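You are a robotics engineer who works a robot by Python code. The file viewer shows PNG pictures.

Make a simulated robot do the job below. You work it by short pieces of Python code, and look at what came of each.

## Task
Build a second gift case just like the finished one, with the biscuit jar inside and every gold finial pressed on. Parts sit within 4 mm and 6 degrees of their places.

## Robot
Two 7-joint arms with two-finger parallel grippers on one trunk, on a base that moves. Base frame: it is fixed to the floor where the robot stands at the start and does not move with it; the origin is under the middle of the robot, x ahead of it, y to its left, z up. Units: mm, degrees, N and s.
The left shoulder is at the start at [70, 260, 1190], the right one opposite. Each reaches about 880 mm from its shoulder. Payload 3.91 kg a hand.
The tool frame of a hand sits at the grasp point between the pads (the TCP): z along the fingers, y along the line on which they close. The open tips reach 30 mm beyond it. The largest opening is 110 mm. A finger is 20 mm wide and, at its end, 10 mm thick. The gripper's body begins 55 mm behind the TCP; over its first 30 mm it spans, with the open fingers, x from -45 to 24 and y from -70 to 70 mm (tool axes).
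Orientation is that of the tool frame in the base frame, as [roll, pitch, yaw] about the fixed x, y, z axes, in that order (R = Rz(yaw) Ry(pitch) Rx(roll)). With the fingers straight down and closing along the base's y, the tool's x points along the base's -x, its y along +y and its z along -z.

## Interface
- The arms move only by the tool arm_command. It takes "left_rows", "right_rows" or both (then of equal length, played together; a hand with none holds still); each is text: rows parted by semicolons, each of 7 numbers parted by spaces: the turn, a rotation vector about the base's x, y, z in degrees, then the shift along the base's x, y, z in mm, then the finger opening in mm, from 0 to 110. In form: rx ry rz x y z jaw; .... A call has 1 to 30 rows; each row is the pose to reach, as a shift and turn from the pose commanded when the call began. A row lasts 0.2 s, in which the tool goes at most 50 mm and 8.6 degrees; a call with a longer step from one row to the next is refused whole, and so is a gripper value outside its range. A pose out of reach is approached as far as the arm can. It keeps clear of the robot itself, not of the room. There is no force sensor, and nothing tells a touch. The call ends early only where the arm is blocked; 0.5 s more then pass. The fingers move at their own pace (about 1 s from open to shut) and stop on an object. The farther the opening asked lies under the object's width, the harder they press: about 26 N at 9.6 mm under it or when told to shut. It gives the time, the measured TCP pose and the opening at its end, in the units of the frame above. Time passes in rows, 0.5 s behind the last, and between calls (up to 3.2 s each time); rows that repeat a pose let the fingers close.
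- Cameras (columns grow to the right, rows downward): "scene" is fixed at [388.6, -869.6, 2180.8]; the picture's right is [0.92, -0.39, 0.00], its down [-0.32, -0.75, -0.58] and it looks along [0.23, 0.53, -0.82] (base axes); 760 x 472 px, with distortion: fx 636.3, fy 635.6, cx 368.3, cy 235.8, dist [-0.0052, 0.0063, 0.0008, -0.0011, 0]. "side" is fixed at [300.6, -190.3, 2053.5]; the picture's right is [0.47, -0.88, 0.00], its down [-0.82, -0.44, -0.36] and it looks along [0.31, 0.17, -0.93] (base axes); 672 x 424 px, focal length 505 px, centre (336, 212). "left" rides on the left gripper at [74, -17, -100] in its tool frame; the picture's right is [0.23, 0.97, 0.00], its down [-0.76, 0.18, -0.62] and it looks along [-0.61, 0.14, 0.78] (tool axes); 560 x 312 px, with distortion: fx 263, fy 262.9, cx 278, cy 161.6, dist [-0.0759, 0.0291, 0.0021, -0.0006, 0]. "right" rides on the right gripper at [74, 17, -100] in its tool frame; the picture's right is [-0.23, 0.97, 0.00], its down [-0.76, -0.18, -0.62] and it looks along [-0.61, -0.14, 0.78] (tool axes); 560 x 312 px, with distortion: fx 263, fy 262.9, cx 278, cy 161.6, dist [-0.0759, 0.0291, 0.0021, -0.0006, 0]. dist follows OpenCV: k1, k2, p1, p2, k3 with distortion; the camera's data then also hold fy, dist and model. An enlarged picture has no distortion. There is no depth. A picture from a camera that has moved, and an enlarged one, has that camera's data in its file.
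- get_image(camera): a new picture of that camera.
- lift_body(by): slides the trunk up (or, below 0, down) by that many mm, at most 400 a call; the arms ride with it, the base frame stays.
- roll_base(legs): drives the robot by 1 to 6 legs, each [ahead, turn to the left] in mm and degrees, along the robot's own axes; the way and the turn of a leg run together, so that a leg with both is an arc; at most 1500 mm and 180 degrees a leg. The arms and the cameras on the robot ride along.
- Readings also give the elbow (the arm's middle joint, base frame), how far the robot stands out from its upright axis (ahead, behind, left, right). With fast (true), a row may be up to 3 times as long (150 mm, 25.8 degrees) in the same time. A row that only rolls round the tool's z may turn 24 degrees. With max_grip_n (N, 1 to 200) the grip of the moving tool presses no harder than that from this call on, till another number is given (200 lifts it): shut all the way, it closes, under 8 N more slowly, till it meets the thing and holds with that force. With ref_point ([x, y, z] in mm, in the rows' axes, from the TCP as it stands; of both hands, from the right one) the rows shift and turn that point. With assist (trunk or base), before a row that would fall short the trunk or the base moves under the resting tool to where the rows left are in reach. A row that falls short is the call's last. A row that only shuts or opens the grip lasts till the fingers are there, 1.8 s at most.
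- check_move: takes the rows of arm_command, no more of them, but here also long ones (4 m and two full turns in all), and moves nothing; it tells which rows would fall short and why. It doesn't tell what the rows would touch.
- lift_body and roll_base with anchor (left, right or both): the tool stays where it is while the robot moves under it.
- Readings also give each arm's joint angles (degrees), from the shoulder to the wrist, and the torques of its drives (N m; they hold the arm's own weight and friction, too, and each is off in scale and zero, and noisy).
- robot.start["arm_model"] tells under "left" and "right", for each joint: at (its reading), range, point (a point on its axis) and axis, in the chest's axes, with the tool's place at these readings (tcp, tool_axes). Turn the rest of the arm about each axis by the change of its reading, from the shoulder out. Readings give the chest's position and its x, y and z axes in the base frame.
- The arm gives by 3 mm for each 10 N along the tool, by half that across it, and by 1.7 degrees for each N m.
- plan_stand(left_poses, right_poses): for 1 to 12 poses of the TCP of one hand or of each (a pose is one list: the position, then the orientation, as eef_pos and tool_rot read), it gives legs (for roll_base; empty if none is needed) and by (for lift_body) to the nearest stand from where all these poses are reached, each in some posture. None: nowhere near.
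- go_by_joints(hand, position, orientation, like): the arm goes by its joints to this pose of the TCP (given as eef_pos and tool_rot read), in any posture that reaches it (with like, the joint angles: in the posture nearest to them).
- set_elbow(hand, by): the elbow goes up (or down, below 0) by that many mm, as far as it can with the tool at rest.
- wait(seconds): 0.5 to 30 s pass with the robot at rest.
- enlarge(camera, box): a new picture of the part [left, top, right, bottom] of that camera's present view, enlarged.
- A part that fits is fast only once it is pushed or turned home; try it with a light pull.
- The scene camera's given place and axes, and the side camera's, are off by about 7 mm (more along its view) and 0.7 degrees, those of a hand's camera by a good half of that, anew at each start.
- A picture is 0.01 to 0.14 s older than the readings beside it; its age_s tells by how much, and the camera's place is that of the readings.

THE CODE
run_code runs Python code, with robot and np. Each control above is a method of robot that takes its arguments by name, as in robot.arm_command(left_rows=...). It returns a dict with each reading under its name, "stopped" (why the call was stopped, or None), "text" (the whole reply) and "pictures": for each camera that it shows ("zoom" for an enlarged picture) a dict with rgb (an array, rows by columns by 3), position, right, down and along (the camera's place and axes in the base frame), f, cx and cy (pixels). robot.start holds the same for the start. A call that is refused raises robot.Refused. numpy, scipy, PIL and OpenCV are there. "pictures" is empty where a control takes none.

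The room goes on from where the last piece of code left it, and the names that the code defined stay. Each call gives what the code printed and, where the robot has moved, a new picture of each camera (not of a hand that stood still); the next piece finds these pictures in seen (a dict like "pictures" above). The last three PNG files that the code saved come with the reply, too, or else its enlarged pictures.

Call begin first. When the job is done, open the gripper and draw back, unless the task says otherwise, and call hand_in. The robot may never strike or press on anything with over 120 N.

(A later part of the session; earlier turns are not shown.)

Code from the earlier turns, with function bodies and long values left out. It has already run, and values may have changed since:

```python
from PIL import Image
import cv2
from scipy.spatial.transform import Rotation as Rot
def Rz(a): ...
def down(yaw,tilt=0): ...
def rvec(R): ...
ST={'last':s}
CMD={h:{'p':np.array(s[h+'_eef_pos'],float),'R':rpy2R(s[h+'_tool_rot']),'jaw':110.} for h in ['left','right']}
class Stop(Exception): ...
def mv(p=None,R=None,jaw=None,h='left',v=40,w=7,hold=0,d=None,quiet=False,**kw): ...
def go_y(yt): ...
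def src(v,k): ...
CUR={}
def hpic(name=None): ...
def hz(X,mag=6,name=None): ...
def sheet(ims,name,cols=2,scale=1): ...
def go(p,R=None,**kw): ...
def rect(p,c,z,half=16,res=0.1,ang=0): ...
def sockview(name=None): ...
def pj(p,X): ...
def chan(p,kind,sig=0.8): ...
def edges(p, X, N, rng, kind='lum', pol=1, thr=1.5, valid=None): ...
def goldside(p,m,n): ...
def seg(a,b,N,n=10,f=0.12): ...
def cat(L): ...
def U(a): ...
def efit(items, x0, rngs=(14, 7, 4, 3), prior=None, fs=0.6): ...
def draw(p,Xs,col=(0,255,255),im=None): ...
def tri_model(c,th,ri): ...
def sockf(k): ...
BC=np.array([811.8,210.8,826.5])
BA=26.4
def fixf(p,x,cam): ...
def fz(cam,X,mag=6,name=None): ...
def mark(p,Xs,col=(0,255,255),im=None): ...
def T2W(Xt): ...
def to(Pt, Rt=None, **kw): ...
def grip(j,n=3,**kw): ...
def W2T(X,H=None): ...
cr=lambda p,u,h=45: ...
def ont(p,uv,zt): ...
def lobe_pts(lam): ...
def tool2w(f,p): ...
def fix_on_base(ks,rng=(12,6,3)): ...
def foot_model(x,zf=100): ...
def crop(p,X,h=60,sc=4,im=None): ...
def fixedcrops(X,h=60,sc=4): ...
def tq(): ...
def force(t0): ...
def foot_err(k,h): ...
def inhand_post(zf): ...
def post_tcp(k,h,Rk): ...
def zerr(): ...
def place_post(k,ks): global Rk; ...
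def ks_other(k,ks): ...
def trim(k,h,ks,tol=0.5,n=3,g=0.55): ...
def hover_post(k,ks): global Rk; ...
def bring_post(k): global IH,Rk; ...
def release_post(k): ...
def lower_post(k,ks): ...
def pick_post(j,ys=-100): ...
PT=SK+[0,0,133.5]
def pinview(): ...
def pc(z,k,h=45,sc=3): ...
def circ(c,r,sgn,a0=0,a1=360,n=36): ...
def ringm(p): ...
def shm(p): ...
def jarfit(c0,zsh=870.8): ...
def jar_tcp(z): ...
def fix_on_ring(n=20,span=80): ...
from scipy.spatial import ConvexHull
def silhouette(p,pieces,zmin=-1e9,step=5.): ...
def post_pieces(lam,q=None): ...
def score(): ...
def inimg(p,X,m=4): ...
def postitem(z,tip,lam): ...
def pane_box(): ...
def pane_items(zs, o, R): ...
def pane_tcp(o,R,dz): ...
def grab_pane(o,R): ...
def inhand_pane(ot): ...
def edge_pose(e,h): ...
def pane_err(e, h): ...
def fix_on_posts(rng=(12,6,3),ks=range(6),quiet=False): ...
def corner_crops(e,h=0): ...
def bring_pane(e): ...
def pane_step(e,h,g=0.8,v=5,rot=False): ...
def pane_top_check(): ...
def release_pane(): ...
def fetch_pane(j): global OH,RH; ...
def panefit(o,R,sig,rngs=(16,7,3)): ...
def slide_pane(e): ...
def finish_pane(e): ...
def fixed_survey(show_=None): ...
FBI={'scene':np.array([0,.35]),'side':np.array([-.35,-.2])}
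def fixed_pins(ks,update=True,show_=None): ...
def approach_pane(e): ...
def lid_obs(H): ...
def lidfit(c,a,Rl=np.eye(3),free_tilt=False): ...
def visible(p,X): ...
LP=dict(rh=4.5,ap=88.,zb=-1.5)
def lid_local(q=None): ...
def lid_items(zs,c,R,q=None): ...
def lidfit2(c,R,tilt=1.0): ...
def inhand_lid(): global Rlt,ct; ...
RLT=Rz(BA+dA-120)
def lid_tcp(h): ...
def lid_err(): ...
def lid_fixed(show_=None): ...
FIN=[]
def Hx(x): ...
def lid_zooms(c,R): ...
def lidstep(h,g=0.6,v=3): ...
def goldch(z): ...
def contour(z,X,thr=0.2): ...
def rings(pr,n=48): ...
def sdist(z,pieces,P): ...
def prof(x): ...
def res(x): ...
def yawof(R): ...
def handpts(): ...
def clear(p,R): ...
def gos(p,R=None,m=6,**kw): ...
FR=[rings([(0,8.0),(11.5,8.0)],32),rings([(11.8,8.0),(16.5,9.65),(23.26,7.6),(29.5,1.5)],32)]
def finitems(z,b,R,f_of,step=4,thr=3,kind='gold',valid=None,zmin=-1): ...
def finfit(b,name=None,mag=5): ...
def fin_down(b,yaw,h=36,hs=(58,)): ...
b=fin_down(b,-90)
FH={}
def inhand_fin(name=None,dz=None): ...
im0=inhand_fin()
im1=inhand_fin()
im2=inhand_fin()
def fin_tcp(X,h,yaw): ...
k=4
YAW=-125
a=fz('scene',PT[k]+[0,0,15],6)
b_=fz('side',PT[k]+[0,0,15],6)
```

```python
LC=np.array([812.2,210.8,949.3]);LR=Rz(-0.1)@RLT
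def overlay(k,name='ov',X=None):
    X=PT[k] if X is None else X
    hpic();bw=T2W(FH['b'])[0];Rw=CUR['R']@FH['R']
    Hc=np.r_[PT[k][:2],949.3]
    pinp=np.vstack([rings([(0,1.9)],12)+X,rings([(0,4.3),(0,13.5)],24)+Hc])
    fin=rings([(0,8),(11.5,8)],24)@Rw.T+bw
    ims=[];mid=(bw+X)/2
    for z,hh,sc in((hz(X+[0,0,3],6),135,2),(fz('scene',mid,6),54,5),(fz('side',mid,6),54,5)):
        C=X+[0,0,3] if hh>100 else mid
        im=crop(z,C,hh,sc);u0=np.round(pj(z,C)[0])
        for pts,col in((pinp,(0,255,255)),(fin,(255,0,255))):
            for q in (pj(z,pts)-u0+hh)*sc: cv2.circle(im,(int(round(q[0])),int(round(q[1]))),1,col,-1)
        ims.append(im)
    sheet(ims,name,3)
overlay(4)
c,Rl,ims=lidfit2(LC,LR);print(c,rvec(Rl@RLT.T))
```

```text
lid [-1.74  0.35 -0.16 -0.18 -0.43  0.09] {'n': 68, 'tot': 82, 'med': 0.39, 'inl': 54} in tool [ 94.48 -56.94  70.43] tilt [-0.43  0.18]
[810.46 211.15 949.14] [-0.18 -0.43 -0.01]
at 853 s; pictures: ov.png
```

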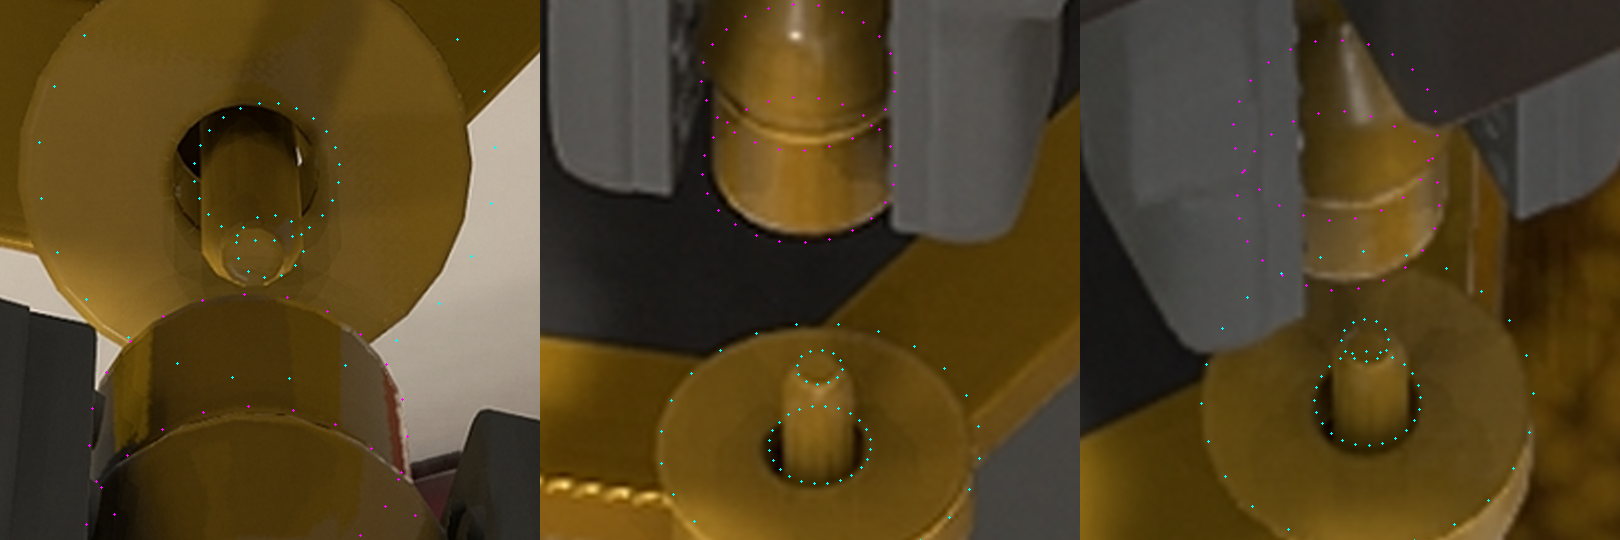

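```python
RB=13.5
def notbehind(z,X,pieces,m=4):
    u=pj(z,X);ok=np.ones(len(X),bool)
    for V in pieces:
        h=ConvexHull(pj(z,V));ok&=(u@h.equations[:,:2].T+h.equations[:,2]).max(1)>m
    return ok
def heldfin():
    bw=T2W(FH['b'])[0];Rw=CUR['R']@FH['R'];return [V@Rw.T+bw for V in FR]
PINP=rings([(-12,3.0),(-2.0,3.0),(0,1.9)],16)
def bossfit(k,C=None,held=True,fitr=False):
    hpic();C=np.r_[PT[k][:2],949.3] if C is None else C.copy()
    a0=BA+60*k
    for it in range(2):
        z=hz(C+[0,0,3],4.5)
        occ=heldfin() if held else []
        # outer rim, away from the two frame bars
        Xo,To,No=cat([circ([0,0,0],1,-1,a0-85,a0+85,40),circ([0,0,0],1,-1,a0+168,a0+192,7)])
        ko=notbehind(z,Xo*RB+C,occ+[PINP+C+[0,0,10]])&visible(z,Xo*RB+C)&inimg(z,Xo*RB+C)
        # only where the top face's edge is the outline (far side of the rim)
        v=C-z['position'];v=v[:2]/np.linalg.norm(v[:2]);far=(Xo[:,:2]@v>-0.1)
        Xh,Th,Nh=circ([0,0,0],LP['rh'],1,n=40)
        kh=notbehind(z,Xh+C,occ)&notbehind(z,Xh+C+[0,0,0],[rings([(0,3.3),(8,3.3),(10,2.2)],16)+C],1)&visible(z,Xh+C)&inimg(z,Xh+C)
        f1=lambda x:(Xo[ko]*(RB+(x[2] if fitr else 0))+C+[x[0],x[1],0],To[ko],No[ko])
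        f2=lambda x:(Xh[kh]+C+[x[0],x[1],0],Th[kh],Nh[kh])
        its=[(z,f1,dict(kind='gold',pol=1,thr=3))]
        if kh.sum()>3: its.append((z,f2,dict(kind='lum',pol=1,thr=1.5)))
        x,info=efit(its,[0,0,0] if fitr else [0,0],rngs=(22,10,4,3) if it==0 else (4,3),prior=lambda x:np.array(x)/6)
        im=z['rgb'].copy()
        for i_ in its: im=draw(z,i_[1](x)[0],im=im)
        C=C+[x[0],x[1],0]
    print('boss',C-np.r_[PT[k][:2],949.3],x,info)
    return C,im,z
def tipfit(C,off=(0,0)):
    X0=C+[off[0],off[1],10.0];z=hz(X0,6)
    X,T,N=silhouette(z,[PINP+X0],step=3);k=notbehind(z,X,heldfin(),3)&(X[:,2]>X0[2]-9.5)
    Xt,Tt,Nt=circ(X0,1.9,1,n=20);kt=notbehind(z,Xt,heldfin(),3)
    X,T,N=cat([(X[k],T[k],N[k]),(Xt[kt],Tt[kt],Nt[kt])])
    f=lambda x:(X+[x[0],x[1],0],T,N)
    x,info=efit([(z,f,dict(kind='lum',pol=0,thr=0.7))],[0,0],rngs=(8,4,2.5),prior=lambda x:np.array(x)/1.5)
    print('tip rel boss',np.array(off)+x,info)
    im=crop(z,X0,52,3);u0=np.round(pj(z,X0)[0])
    for q in (pj(z,f(x)[0])-u0+52)*3: cv2.circle(im,(int(round(q[0])),int(round(q[1]))),1,(0,255,255),-1)
    return np.array(off)+x,im
C,im,z=bossfit(4,fitr=True)
off,im2=tipfit(C)
sheet([im,im2],'bf',2,1.4)
```

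```text
boss [-1.33  0.41  0.  ] [ 0.02 -0.   -0.12] {'n': 49, 'tot': 50, 'med': 0.25, 'inl': 41}
tip rel boss [ 0.29 -0.39] {'n': 57, 'tot': 62, 'med': 0.38, 'inl': 50}
at 853 s; pictures: bf.png
```

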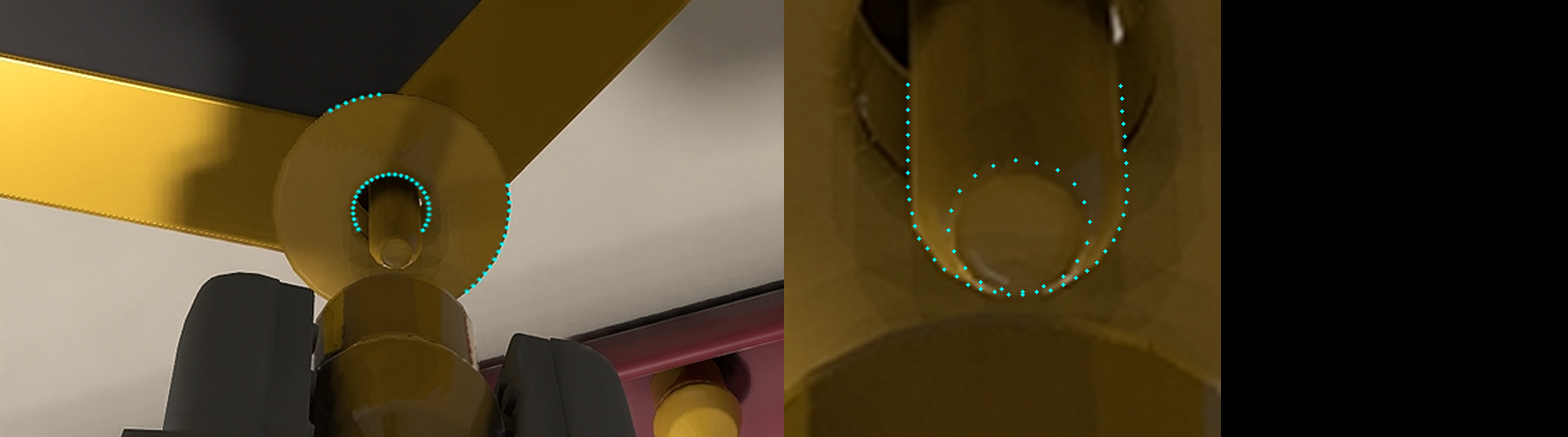

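```python
RB=13.4
def bossfit(k,C=None,held=True):
    hpic();C=np.r_[PT[k][:2],949.3] if C is None else C.copy()
    a0=BA+60*k-0.1;u=lambda a:np.array([np.cos(np.radians(a)),np.sin(np.radians(a)),0])
    for it in range(2):
        z=hz(C-u(a0)*6,3.6)
        occ=heldfin() if held else []
        L=[circ([0,0,0],RB,-1,a0-85,a0+85,40),circ([0,0,0],RB,-1,a0+168,a0+192,7)]
        for sg in(1,-1):
            n=u(a0+sg*30);t=u(a0+sg*120);o=-n*(95.263-LP['ap'])+[0,0,LP['zb']]
            L.append(seg(o+t*13,o+t*45,n,14,0))
        Xo,To,No=cat(L)
        ko=notbehind(z,Xo+C,occ+[PINP+C+[0,0,10]])&visible(z,Xo+C)&inimg(z,Xo+C)
        Xh,Th,Nh=circ([0,0,0],LP['rh'],1,n=40)
        kh=notbehind(z,Xh+C,occ)&notbehind(z,Xh+C,[rings([(0,3.3),(8,3.3),(10,2.2)],16)+C],1)&visible(z,Xh+C)&inimg(z,Xh+C)
        f1=lambda x:(Xo[ko]+C+[x[0],x[1],0],To[ko],No[ko])
        f2=lambda x:(Xh[kh]+C+[x[0],x[1],0],Th[kh],Nh[kh])
        its=[(z,f1,dict(kind='gold',pol=1,thr=3))]
        if kh.sum()>3: its.append((z,f2,dict(kind='lum',pol=1,thr=1.5)))
        x,info=efit(its,[0,0],rngs=(18,8,4,3) if it==0 else (4,3),prior=lambda x:np.array(x)/6)
        im=z['rgb'].copy()
        for i_ in its: im=draw(z,i_[1](x)[0],im=im)
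        C=C+[x[0],x[1],0]
        if np.linalg.norm(x)<1.5: break
    if info['inl']<15: raise Stop('boss fit '+str(info))
    return C,im,info
def fin_err(k,off):
    C,im,info=bossfit(k);e=T2W(FH['b'])[0]-(C+[off[0],off[1],10]);print('  fin-pin',e,'boss',(C-PT[k])[:2],info);return e,im
def fixed_rel(k,off,name=None):
    hpic();bw=T2W(FH['b'])[0];C=np.r_[PT[k][:2],949.3];ims=[];out=[]
    for cam in('scene','side'):
        z=fz(cam,PT[k],6);v=z['position']-C;az=np.degrees(np.arctan2(v[1],v[0]))
        Xo,To,No=cat([circ([0,0,0],RB,1,az-75,az+75,24),circ([0,0,0],LP['rh'],1,az-80,az+80,14)])
        f=lambda x:(Xo+C+[x[0],x[1],0],To,No)
        x,i1=efit([(z,f,dict(kind='lum',pol=0,thr=2))],FBI[cam],rngs=(4,2.5,2),prior=lambda x:np.array(x)/4,fs=0.4)
        Xf,Tf,Nf=cat([circ([0,0,0],8,-1,az-70,az+70,20),circ([0,0,11.5],8,-1,az-60,az+60,16)])
        Xt=(Xf+bw-CUR['P'])@CUR['R'];ot=(z['position']-CUR['P'])@CUR['R'];d=ot-Xt;d/=np.linalg.norm(d,axis=1)[:,None];kk=np.ones(len(Xf),bool)
        for t in np.arange(1,120,1.):
            q=Xt+d*t;kk&=~((abs(q[:,0])<11.5)&(abs(q[:,1])>7.8)&(abs(q[:,1])<28)&(q[:,2]<31))
        g=lambda x:(Xf[kk]+bw+[x[0],x[1],0],Tf[kk],Nf[kk])
        y,i2=efit([(z,g,dict(kind='lum',pol=0,thr=2))],x,rngs=(4,2.5,2),prior=lambda y:(np.array(y)-x)/4,fs=0.4)
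        e=bw[:2]+y-(C[:2]+x+off);out.append(e);print('  ',cam,'fin-pin',e,i1['inl'],i2['inl'],i2['tot'])
        mid=PT[k]+[0,0,0];im=crop(z,mid,54,5);u0=np.round(pj(z,mid)[0])
        for pts,col in((f(x)[0],(0,255,255)),(g(y)[0],(255,0,255))):
            for q in (pj(z,pts)-u0+54)*5: cv2.circle(im,(int(round(q[0])),int(round(q[1]))),1,col,-1)
        ims.append(im)
    return out,ims
def finstep(k,off,h,g=0.6,v=3,yaw=None,bias=(0,0)):
    e,im=fin_err(k,off);rr=rvec(CUR['R']@down(YAW).T)
    mv(CMD['left']['p']+np.r_[-g*(e[:2]+bias),h-e[2]],Rot.from_rotvec(-0.5*rr,degrees=True).as_matrix()@CMD['left']['R'],v=v,quiet=True)
    return fin_err(k,off)
fixed_rel(4,off)
e,im=finstep(4,off,12,0.7);fixed_rel(4,off)
e,im=finstep(4,off,3);o,ims=fixed_rel(4,off)
sheet([im]+ims,'bf',3)
```

```text
scene fin-pin [0.1  1.93] 34 26 28
   side fin-pin [0.24 1.79] 31 18 22
  fin-pin [-0.11  1.27 24.09] boss [-1.36  0.4 ] {'n': 75, 'tot': 75, 'med': 0.34, 'inl': 69}
  fin-pin [ 0.96 -0.65 13.03] boss [-1.57 -0.84] {'n': 71, 'tot': 71, 'med': 0.3, 'inl': 64}
   scene fin-pin [1.14 0.1 ] 35 26 28
   side fin-pin [-0.03 -0.2 ] 37 9 22
  fin-pin [ 0.95 -0.64 13.03] boss [-1.56 -0.84] {'n': 71, 'tot': 71, 'med': 0.31, 'inl': 64}
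  fin-pin [-0.03 -0.33  4.28] boss [-1.23  0.27] {'n': 53, 'tot': 57, 'med': 0.3, 'inl': 47}
   scene fin-pin [-0.12 -0.3 ] 37 22 28
   side fin-pin [ 0.03 -0.38] 31 16 22
at 856 s; pictures: scene, left, side, bf.png
```

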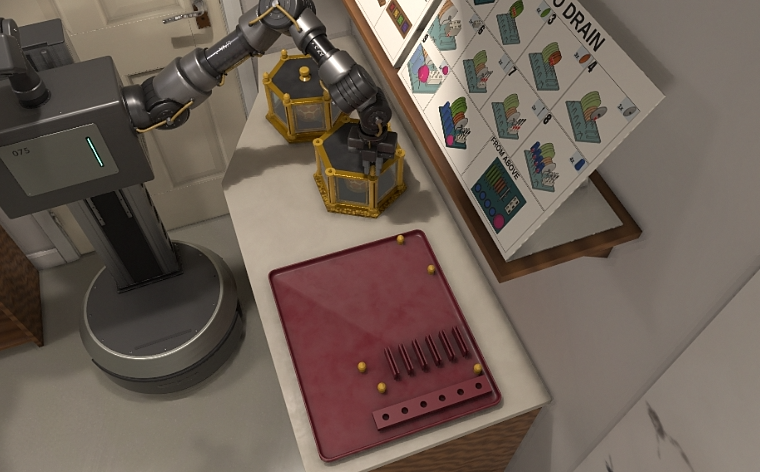

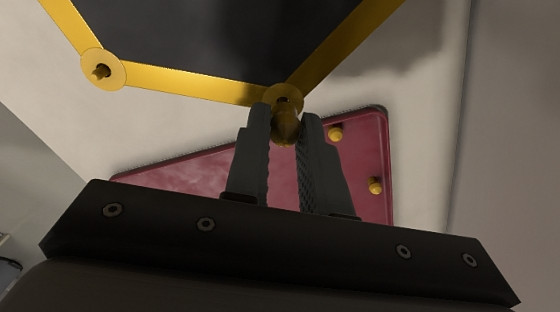

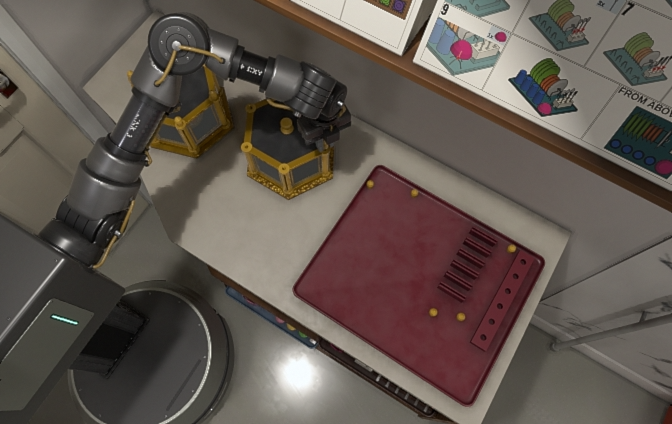

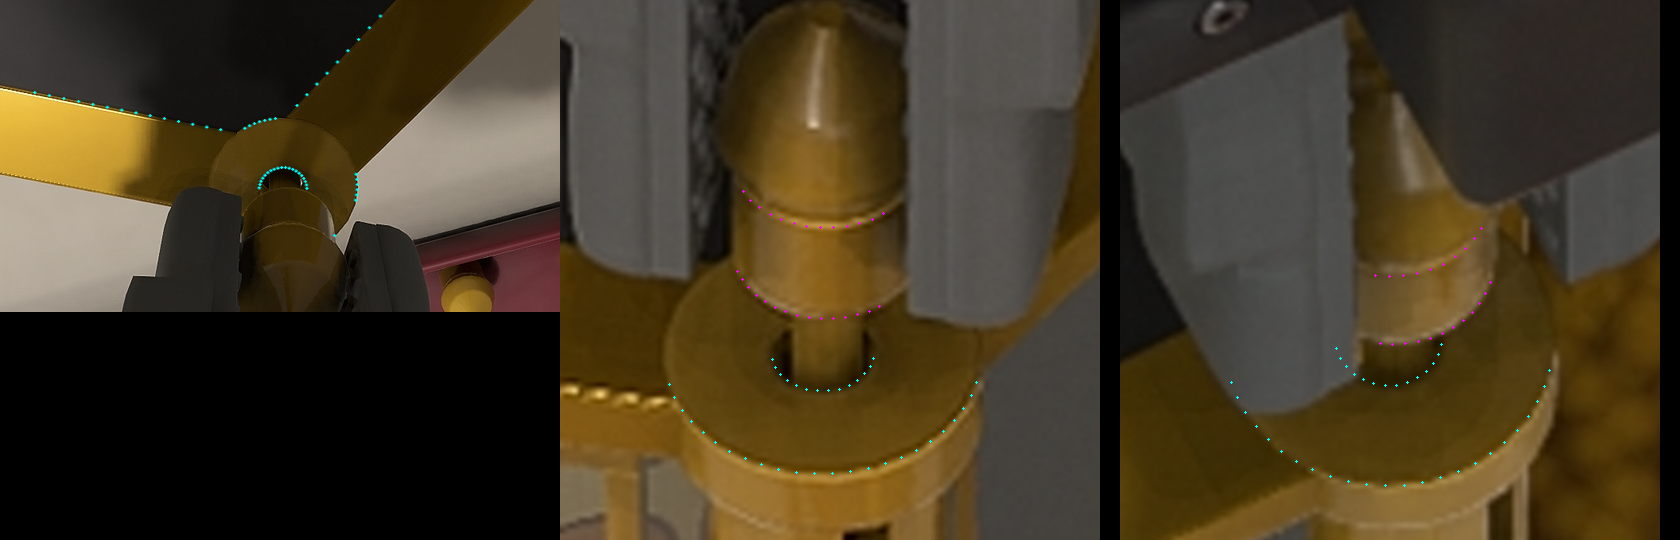

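```python
t0=tq();IMS=[]
def look(k,tag=''):
    e,im=fin_err(k,off);F=force(t0);print('   ',tag,'F',F,'zerr',ST['last']['left_eef_pos'][2]-CMD['left']['p'][2],'gap',ST['last']['left_finger_gap'])
    z=hz(T2W([1,0,24])[0],5);a=fz('scene',PT[k],6)
    IMS.append(np.hstack([z['rgb'][:,124:436],cv2.resize(crop(a,PT[k]+[0,0,2],52,3),(312,312))]));return e,F
e,F=look(4)
for dz in(-7,-3.5,-3.5):
    mv(d=[0,0,dz],v=2,quiet=True);e,F=look(4,dz)
    if F[2]>7: break
sheet(IMS,'press',2,1.3)
```

```text
fin-pin [-0.02 -0.33  4.28] boss [-1.24  0.27] {'n': 53, 'tot': 57, 'med': 0.32, 'inl': 49}
     F [-0. -0. -0.] zerr 0.11875115887994525 gap 17.0
  fin-pin [-0.26 -0.05 -4.11] boss [-0.8  -0.68] {'n': 32, 'tot': 33, 'med': 0.24, 'inl': 30}
    -7 F [0.07 0.22 0.89] zerr -1.4812488411199638 gap 17.0
  fin-pin [-0.46 -1.26 -7.68] boss [-0.22 -0.39] {'n': 30, 'tot': 32, 'med': 0.25, 'inl': 30}
    -3.5 F [0.36 0.17 1.23] zerr -1.781248841120032 gap 17.0
  fin-pin [-0.5  -0.42 -9.64] boss [-0.44 -0.58] {'n': 30, 'tot': 30, 'med': 0.26, 'inl': 29}
    -3.5 F [ 0.58 -0.75  0.69] zerr 0.3187511588799907 gap 17.0
at 858 s; pictures: scene, left, side, press.png
```

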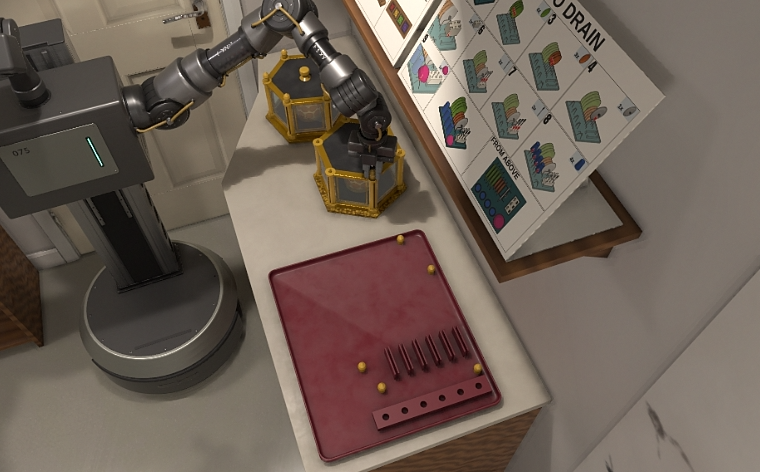

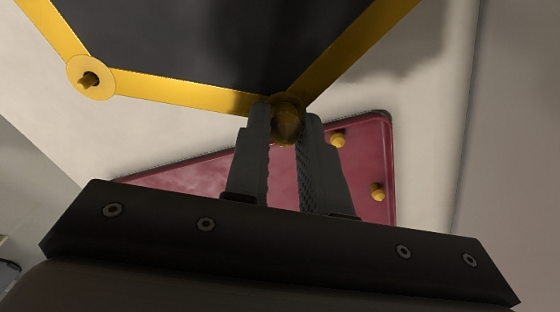

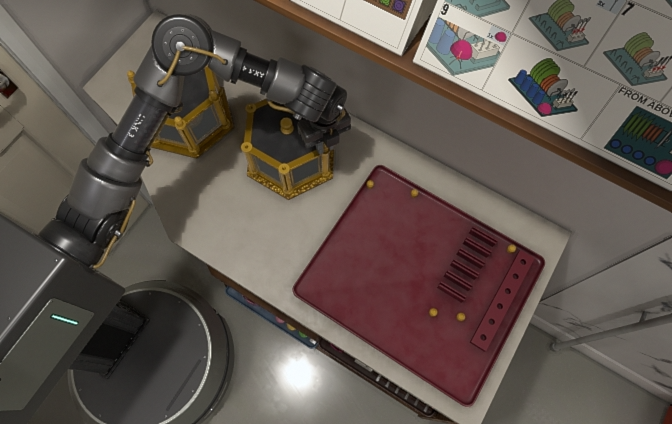

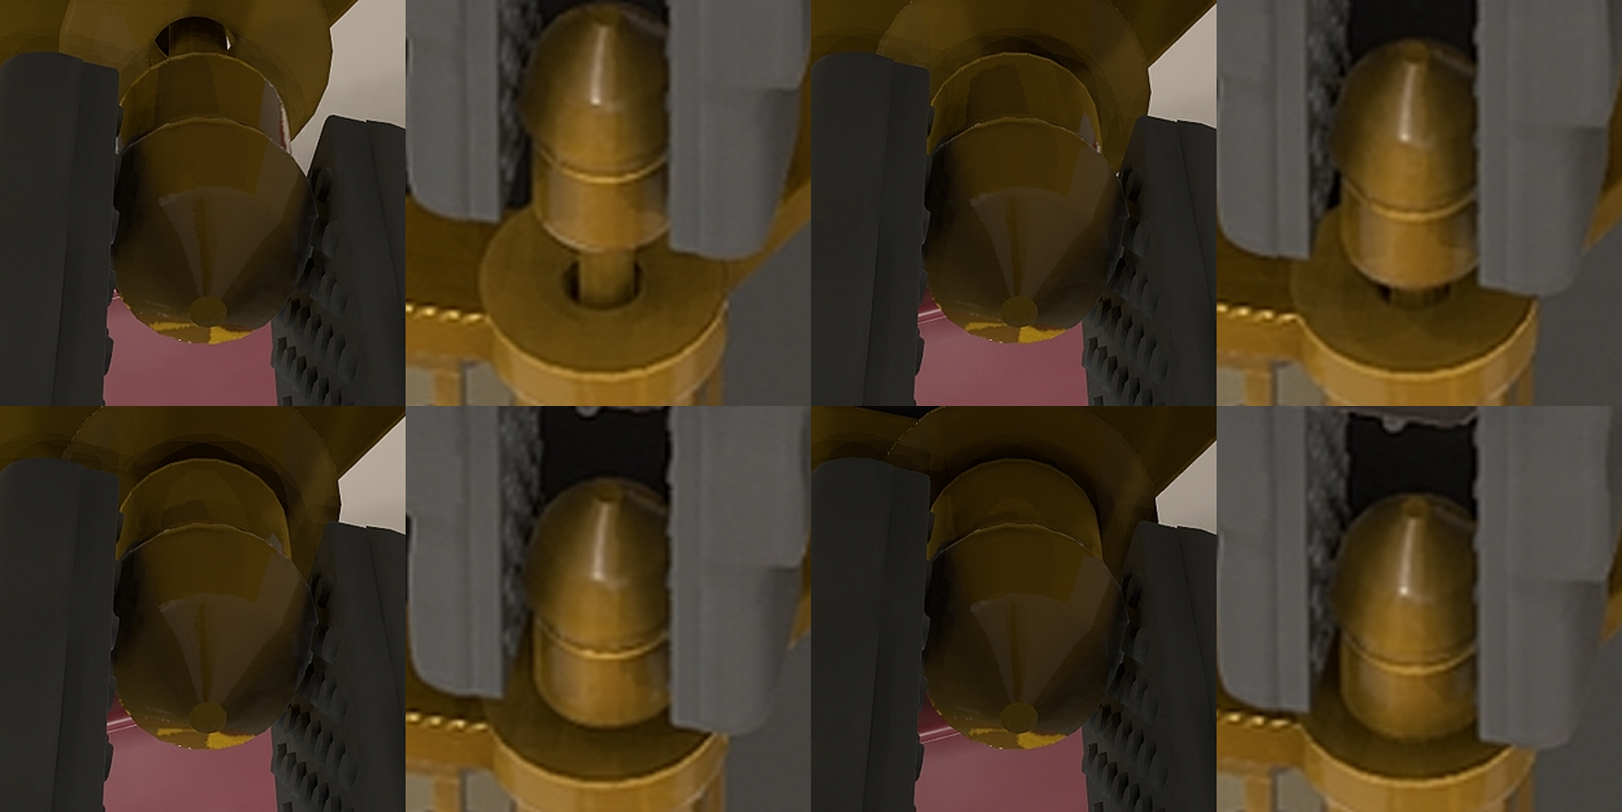

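```python
IMS=[]
for dz in(-3.5,-3.5,-3.5,-3.5):
    mv(d=[0,0,dz],v=2,quiet=True);e,F=look(4,dz)
    if F[2]>20: break
sheet(IMS,'press',2,1.3)
```

```text
fin-pin [ -0.37  -0.14 -10.13] boss [-0.78  0.32] {'n': 30, 'tot': 30, 'med': 0.3, 'inl': 29}
    -3.5 F [4.11 0.22 5.06] zerr 3.4187511588800135 gap 17.0
  fin-pin [ -0.38  -0.32 -10.45] boss [-1.21  0.12] {'n': 30, 'tot': 30, 'med': 0.29, 'inl': 28}
    -3.5 F [ 3.84 -0.39 10.88] zerr 6.318751158879991 gap 17.0
  fin-pin [ -0.54  -0.22 -10.18] boss [-1.71 -0.25] {'n': 30, 'tot': 30, 'med': 0.4, 'inl': 28}
    -3.5 F [ 3.8  -0.59 15.53] zerr 9.718751158879968 gap 17.0
  fin-pin [ -0.6   -0.38 -10.27] boss [-2.02 -0.67] {'n': 30, 'tot': 30, 'med': 0.38, 'inl': 28}
    -3.5 F [ 6.03 -1.21 20.72] zerr 13.018751158880036 gap 17.0
at 861 s; pictures: scene, right, side, press.png
```

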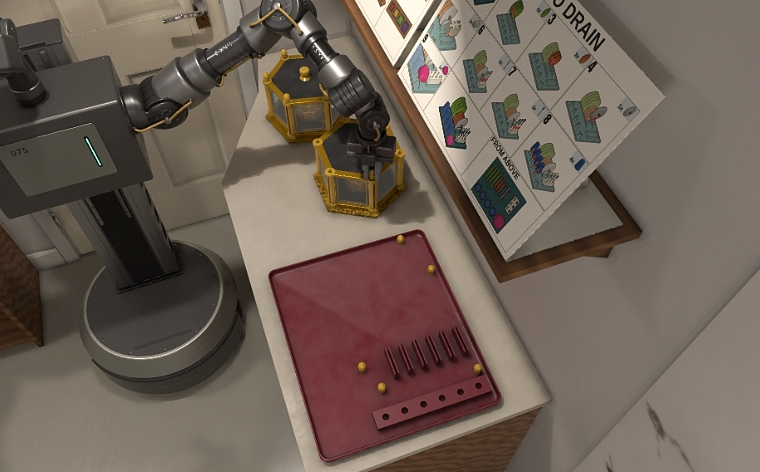

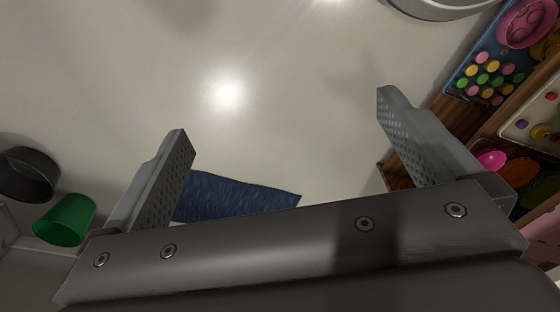

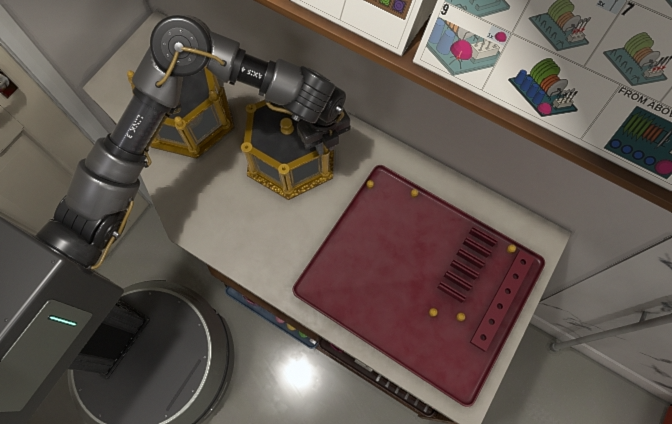

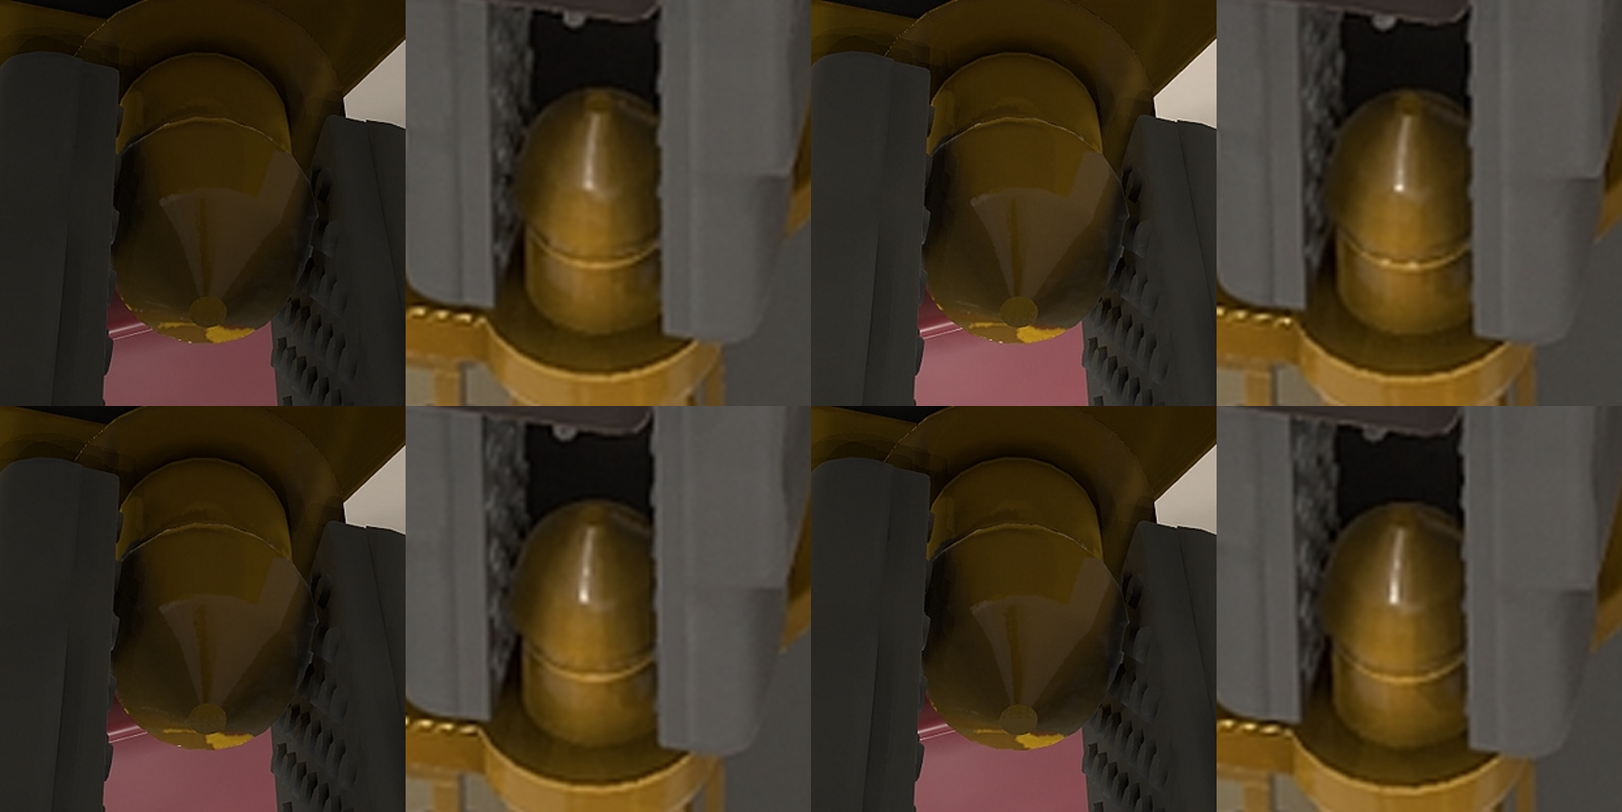

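```python
IMS=[]
mv(d=[0.3,0.2,12.5],v=3,quiet=True);e,F=look(4,'unload')
mv(d=[0,0,2.5],v=1.5,quiet=True);e,F=look(4,'pull')
mv(d=[0,0,2],v=1.5,quiet=True);e,F=look(4,'pull')
sheet(IMS,'press',2,1.3)
a=fz('scene',BC+[0,0,70],4.2,'sc')
```

```text
fin-pin [ -0.25  -0.4  -10.35] boss [-0.36 -0.58] {'n': 30, 'tot': 30, 'med': 0.22, 'inl': 29}
    unload F [ 0.86 -1.71  1.6 ] zerr 1.218751158879968 gap 17.0
  fin-pin [ -0.18  -0.41 -10.4 ] boss [-1.86  0.1 ] {'n': 30, 'tot': 30, 'med': 0.19, 'inl': 29}
    pull F [ 1.37 -2.3  -0.55] zerr -1.6812488411200093 gap 17.0
  fin-pin [ 0.14  0.39 -8.45] boss [-0.72 -0.55] {'n': 30, 'tot': 30, 'med': 0.23, 'inl': 27}
    pull F [ 0.65 -2.08 -2.34] zerr -2.0812488411199865 gap 17.0
at 864 s; pictures: scene, side, press.png, sc.png
```

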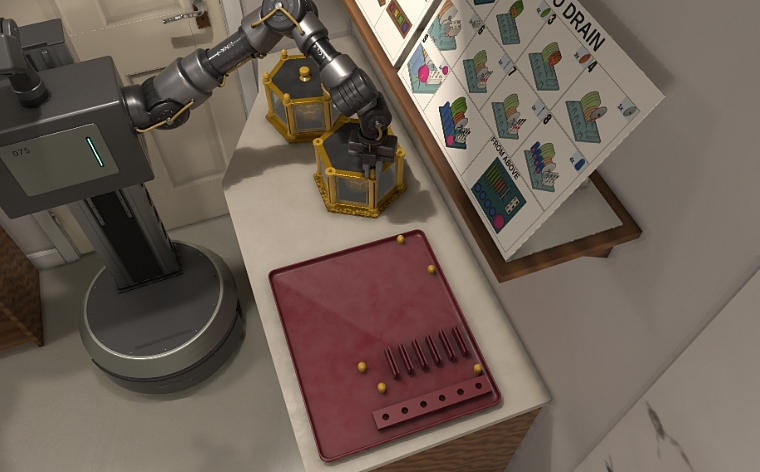

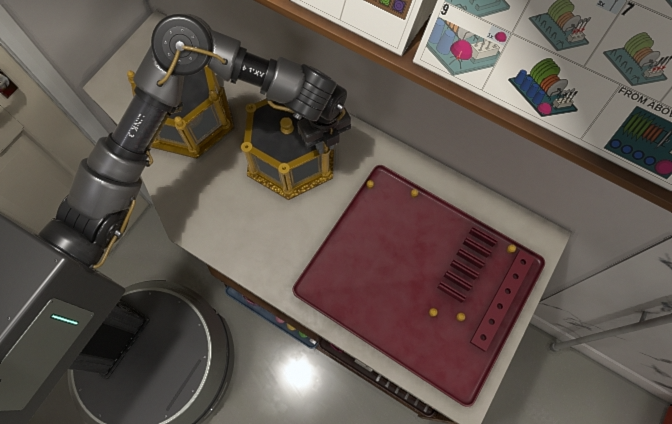

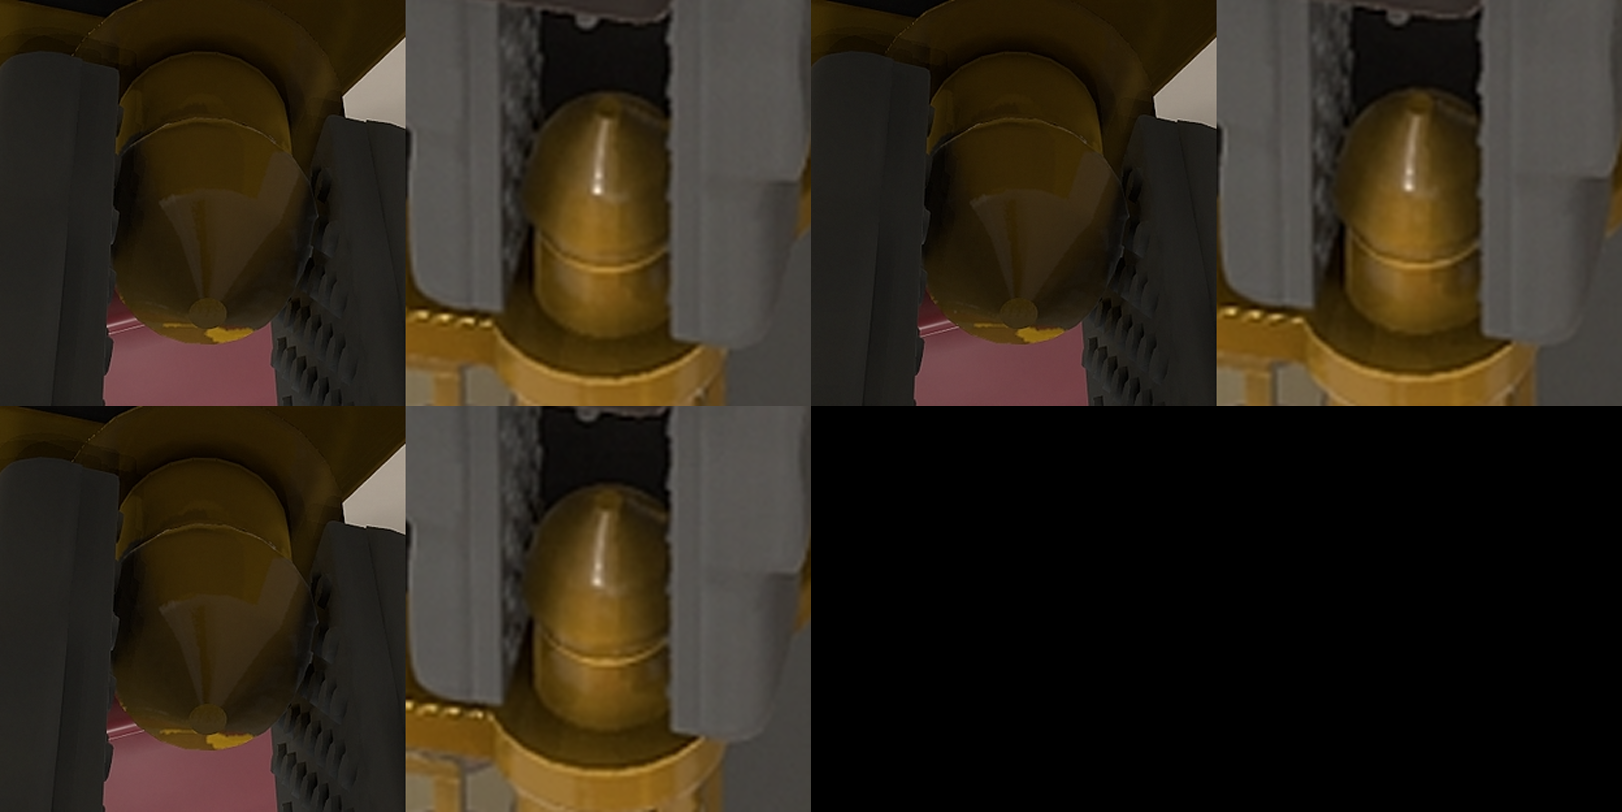

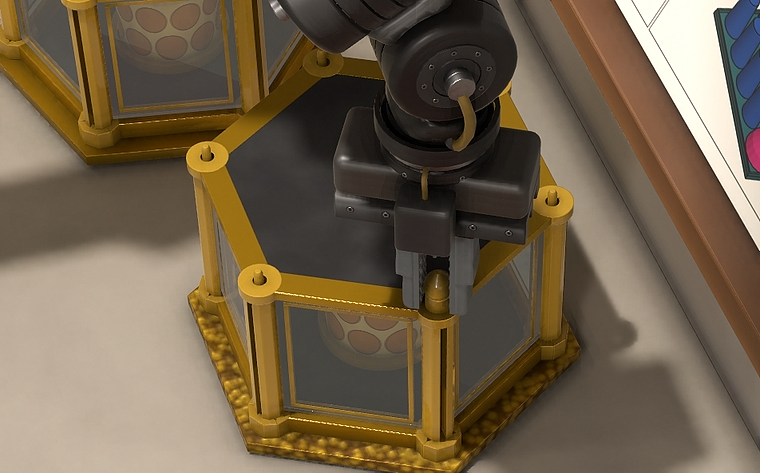

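```python
IMS=[]
mv(d=[0,0,-10],v=2,quiet=True);e,F=look(4,'reseat')
mv(d=[0,0,6],v=2,quiet=True);e,F=look(4,'unload')
grip(24,2);grip(36,1)
mv(d=[0,0,30],v=8);mv(d=[0,0,30],v=20)
z=hz(PT[4],5)
a=fz('scene',PT[4],6);b_=fz('side',PT[4],6)
FF=np.array([801,414,959.3])
a2=fz('scene',FF,6);b2=fz('side',FF,6)
sheet([crop(a,PT[4],60,3),crop(b_,PT[4],60,3),crop(z,PT[4],150,1.2) if False else z['rgb'][:,100:460],crop(a2,FF,60,3),crop(b2,FF,60,3)],'cmp',3)
a=fz('scene',BC+[0,0,70],4.2,'sc')
```

```text
fin-pin [ -0.44  -0.16 -10.16] boss [-2.14 -0.26] {'n': 30, 'tot': 30, 'med': 0.39, 'inl': 28}
    reseat F [ 3.99 -1.1   9.73] zerr 6.718751158879968 gap 17.0
  fin-pin [ -0.27  -0.24 -10.55] boss [-0.27  0.87] {'n': 29, 'tot': 30, 'med': 0.21, 'inl': 27}
    unload F [ 0.82 -2.56  0.45] zerr 0.41875115888001346 gap 17.0
t=866.7 left p=[802.8 100.1 984.8] err=[-1.75 -1.2   0.12] rerr=[ 0.06  0.21 -0.13] gap=24.0 q=[ -5 123 -22  92 -61  32  62] el=[ 702  318 1320] cz=1124.8 shelf=[29, 49]
t=867.7 left p=[803.1  99.8 984.5] err=[-1.45 -1.5  -0.18] rerr=[ 0.06  0.21 -0.13] gap=35.8 q=[ -5 123 -22  92 -60  32  62] el=[ 704  317 1320] cz=1124.8 shelf=[29, 49]
t=869.1 left p=[ 802.9   99.7 1014. ] err=[-1.65 -1.6  -0.68] rerr=[ 0.06  0.21 -0.13] gap=35.8 q=[ -4 126 -22  90 -62  36  61] el=[ 692  318 1336] cz=1124.8 shelf=[25, 45]
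t=869.9 left p=[ 803.4   99.5 1045.7] err=[-1.15 -1.8   1.02] rerr=[ 0.06  0.21 -0.03] gap=35.8 q=[ -5 130 -23  88 -62  41  60] el=[ 674  316 1356] cz=1124.5 shelf=[28, 38]
at 870 s; pictures: scene, left, side, cmp.png, sc.png
```

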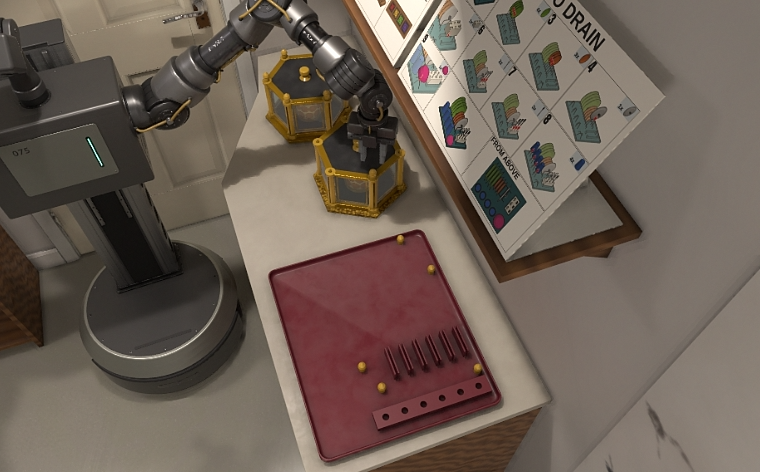

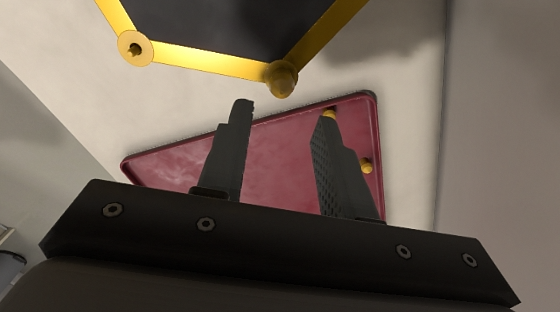

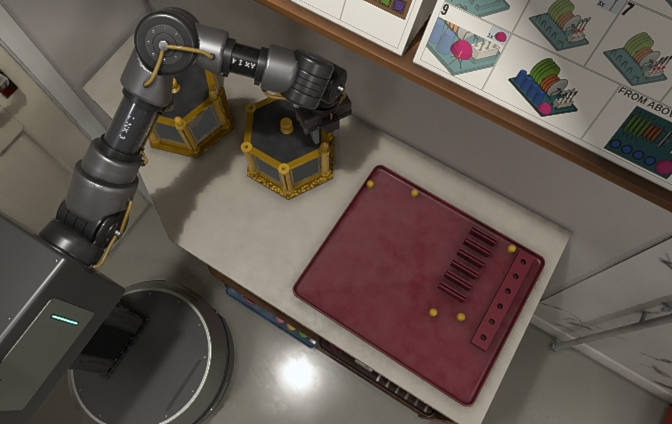

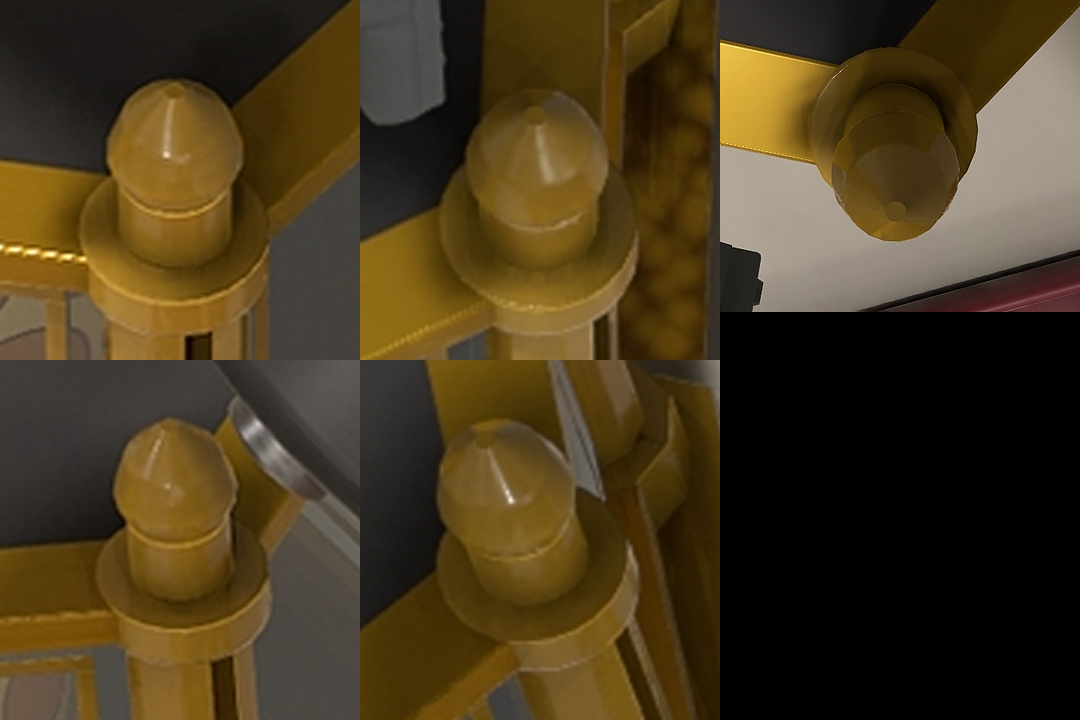

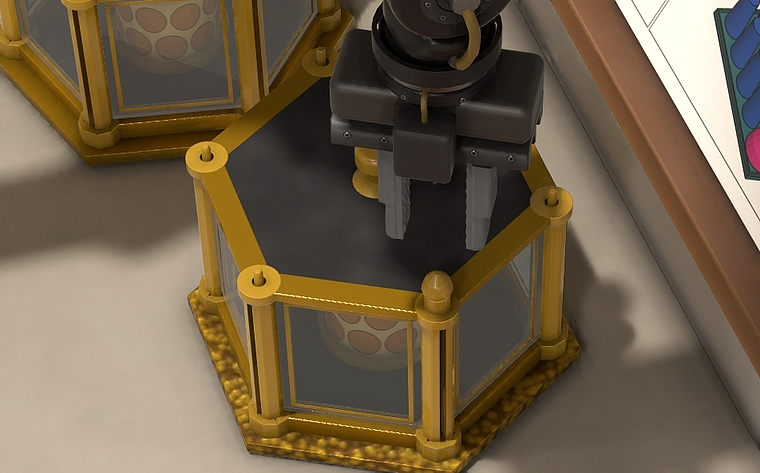

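```python
def foot(b,yaw,jaw,ztip):
    R=down(yaw);P=[]
    for sg in(1,-1):
        c_=np.array([[-10,jaw/2],[10,jaw/2],[10,jaw/2+10],[-10,jaw/2+10],[-10,jaw/2]])*[1,sg]
        for a,b2 in zip(c_[:-1],c_[1:]):
            for t in np.linspace(0,1,8): P.append(np.r_[a+(b2-a)*t,0])
    return np.array(P)@R.T+np.r_[b[:2],ztip]
def footview(b,yaw,jaw,ztip=810,name='fv'):
    X=foot(b,yaw,jaw,ztip);C=np.r_[b[:2],812];ims=[]
    z=hz(C,3);ims.append(draw(z,X)[:,100:460])
    for cam in('scene','side'):
        z=fz(cam,C,6);ims.append(crop(z,C,90,2,im=draw(z,X)))
    sheet(ims,name,3,1.5)
go_y(290)
gos([FIN[0][0],FIN[0][1]-20,1045],down(-200),jaw=34)
gos([FIN[0][0],FIN[0][1],1000],down(-272.6))
gos([FIN[0][0],FIN[0][1],900])
b,info=finfit(np.r_[FIN[0][:2],804],'ff')
footview(b,-272.6,34)
```

```text
roll [118.4, 287.1, -92.2] None [445.0, 284.0, 753.0, 477.0]
t=874.7 left p=[ 828.2  -42.7 1044.6] err=[-0.58 -0.98 -0.4 ] rerr=[ 0.16  0.15 -0.3 ] gap=34.3 q=[ -7 136 -38  88 -43  47 -13] el=[ 648  141 1377] cz=1124.5 shelf=[44, 32]
t=877.4 left p=[ 828.9  -23.  1001.4] err=[ 0.12 -1.28  1.4 ] rerr=[ 0.   0.1 -0.3] gap=34.3 q=[-12 139 -51  94 -20  43 -75] el=[ 639  125 1384] cz=1124.8 shelf=[53, 43]
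t=878.4 left p=[828.6 -21.1 898.9] err=[-0.18  0.62 -1.1 ] rerr=[ 0.01  0.2  -0.2 ] gap=34.3 q=[-18 129 -47  95 -19  32 -74] el=[ 679  110 1326] cz=1124.8 shelf=[35, 55]
fin [829.02 -19.28 804.  ] {'n': 96, 'tot': 96, 'med': 0.23, 'inl': 96} in tool [-1.52 -0.45 94.82]
at 878 s; pictures: scene, right, left, side, ff.png, fv.png
```

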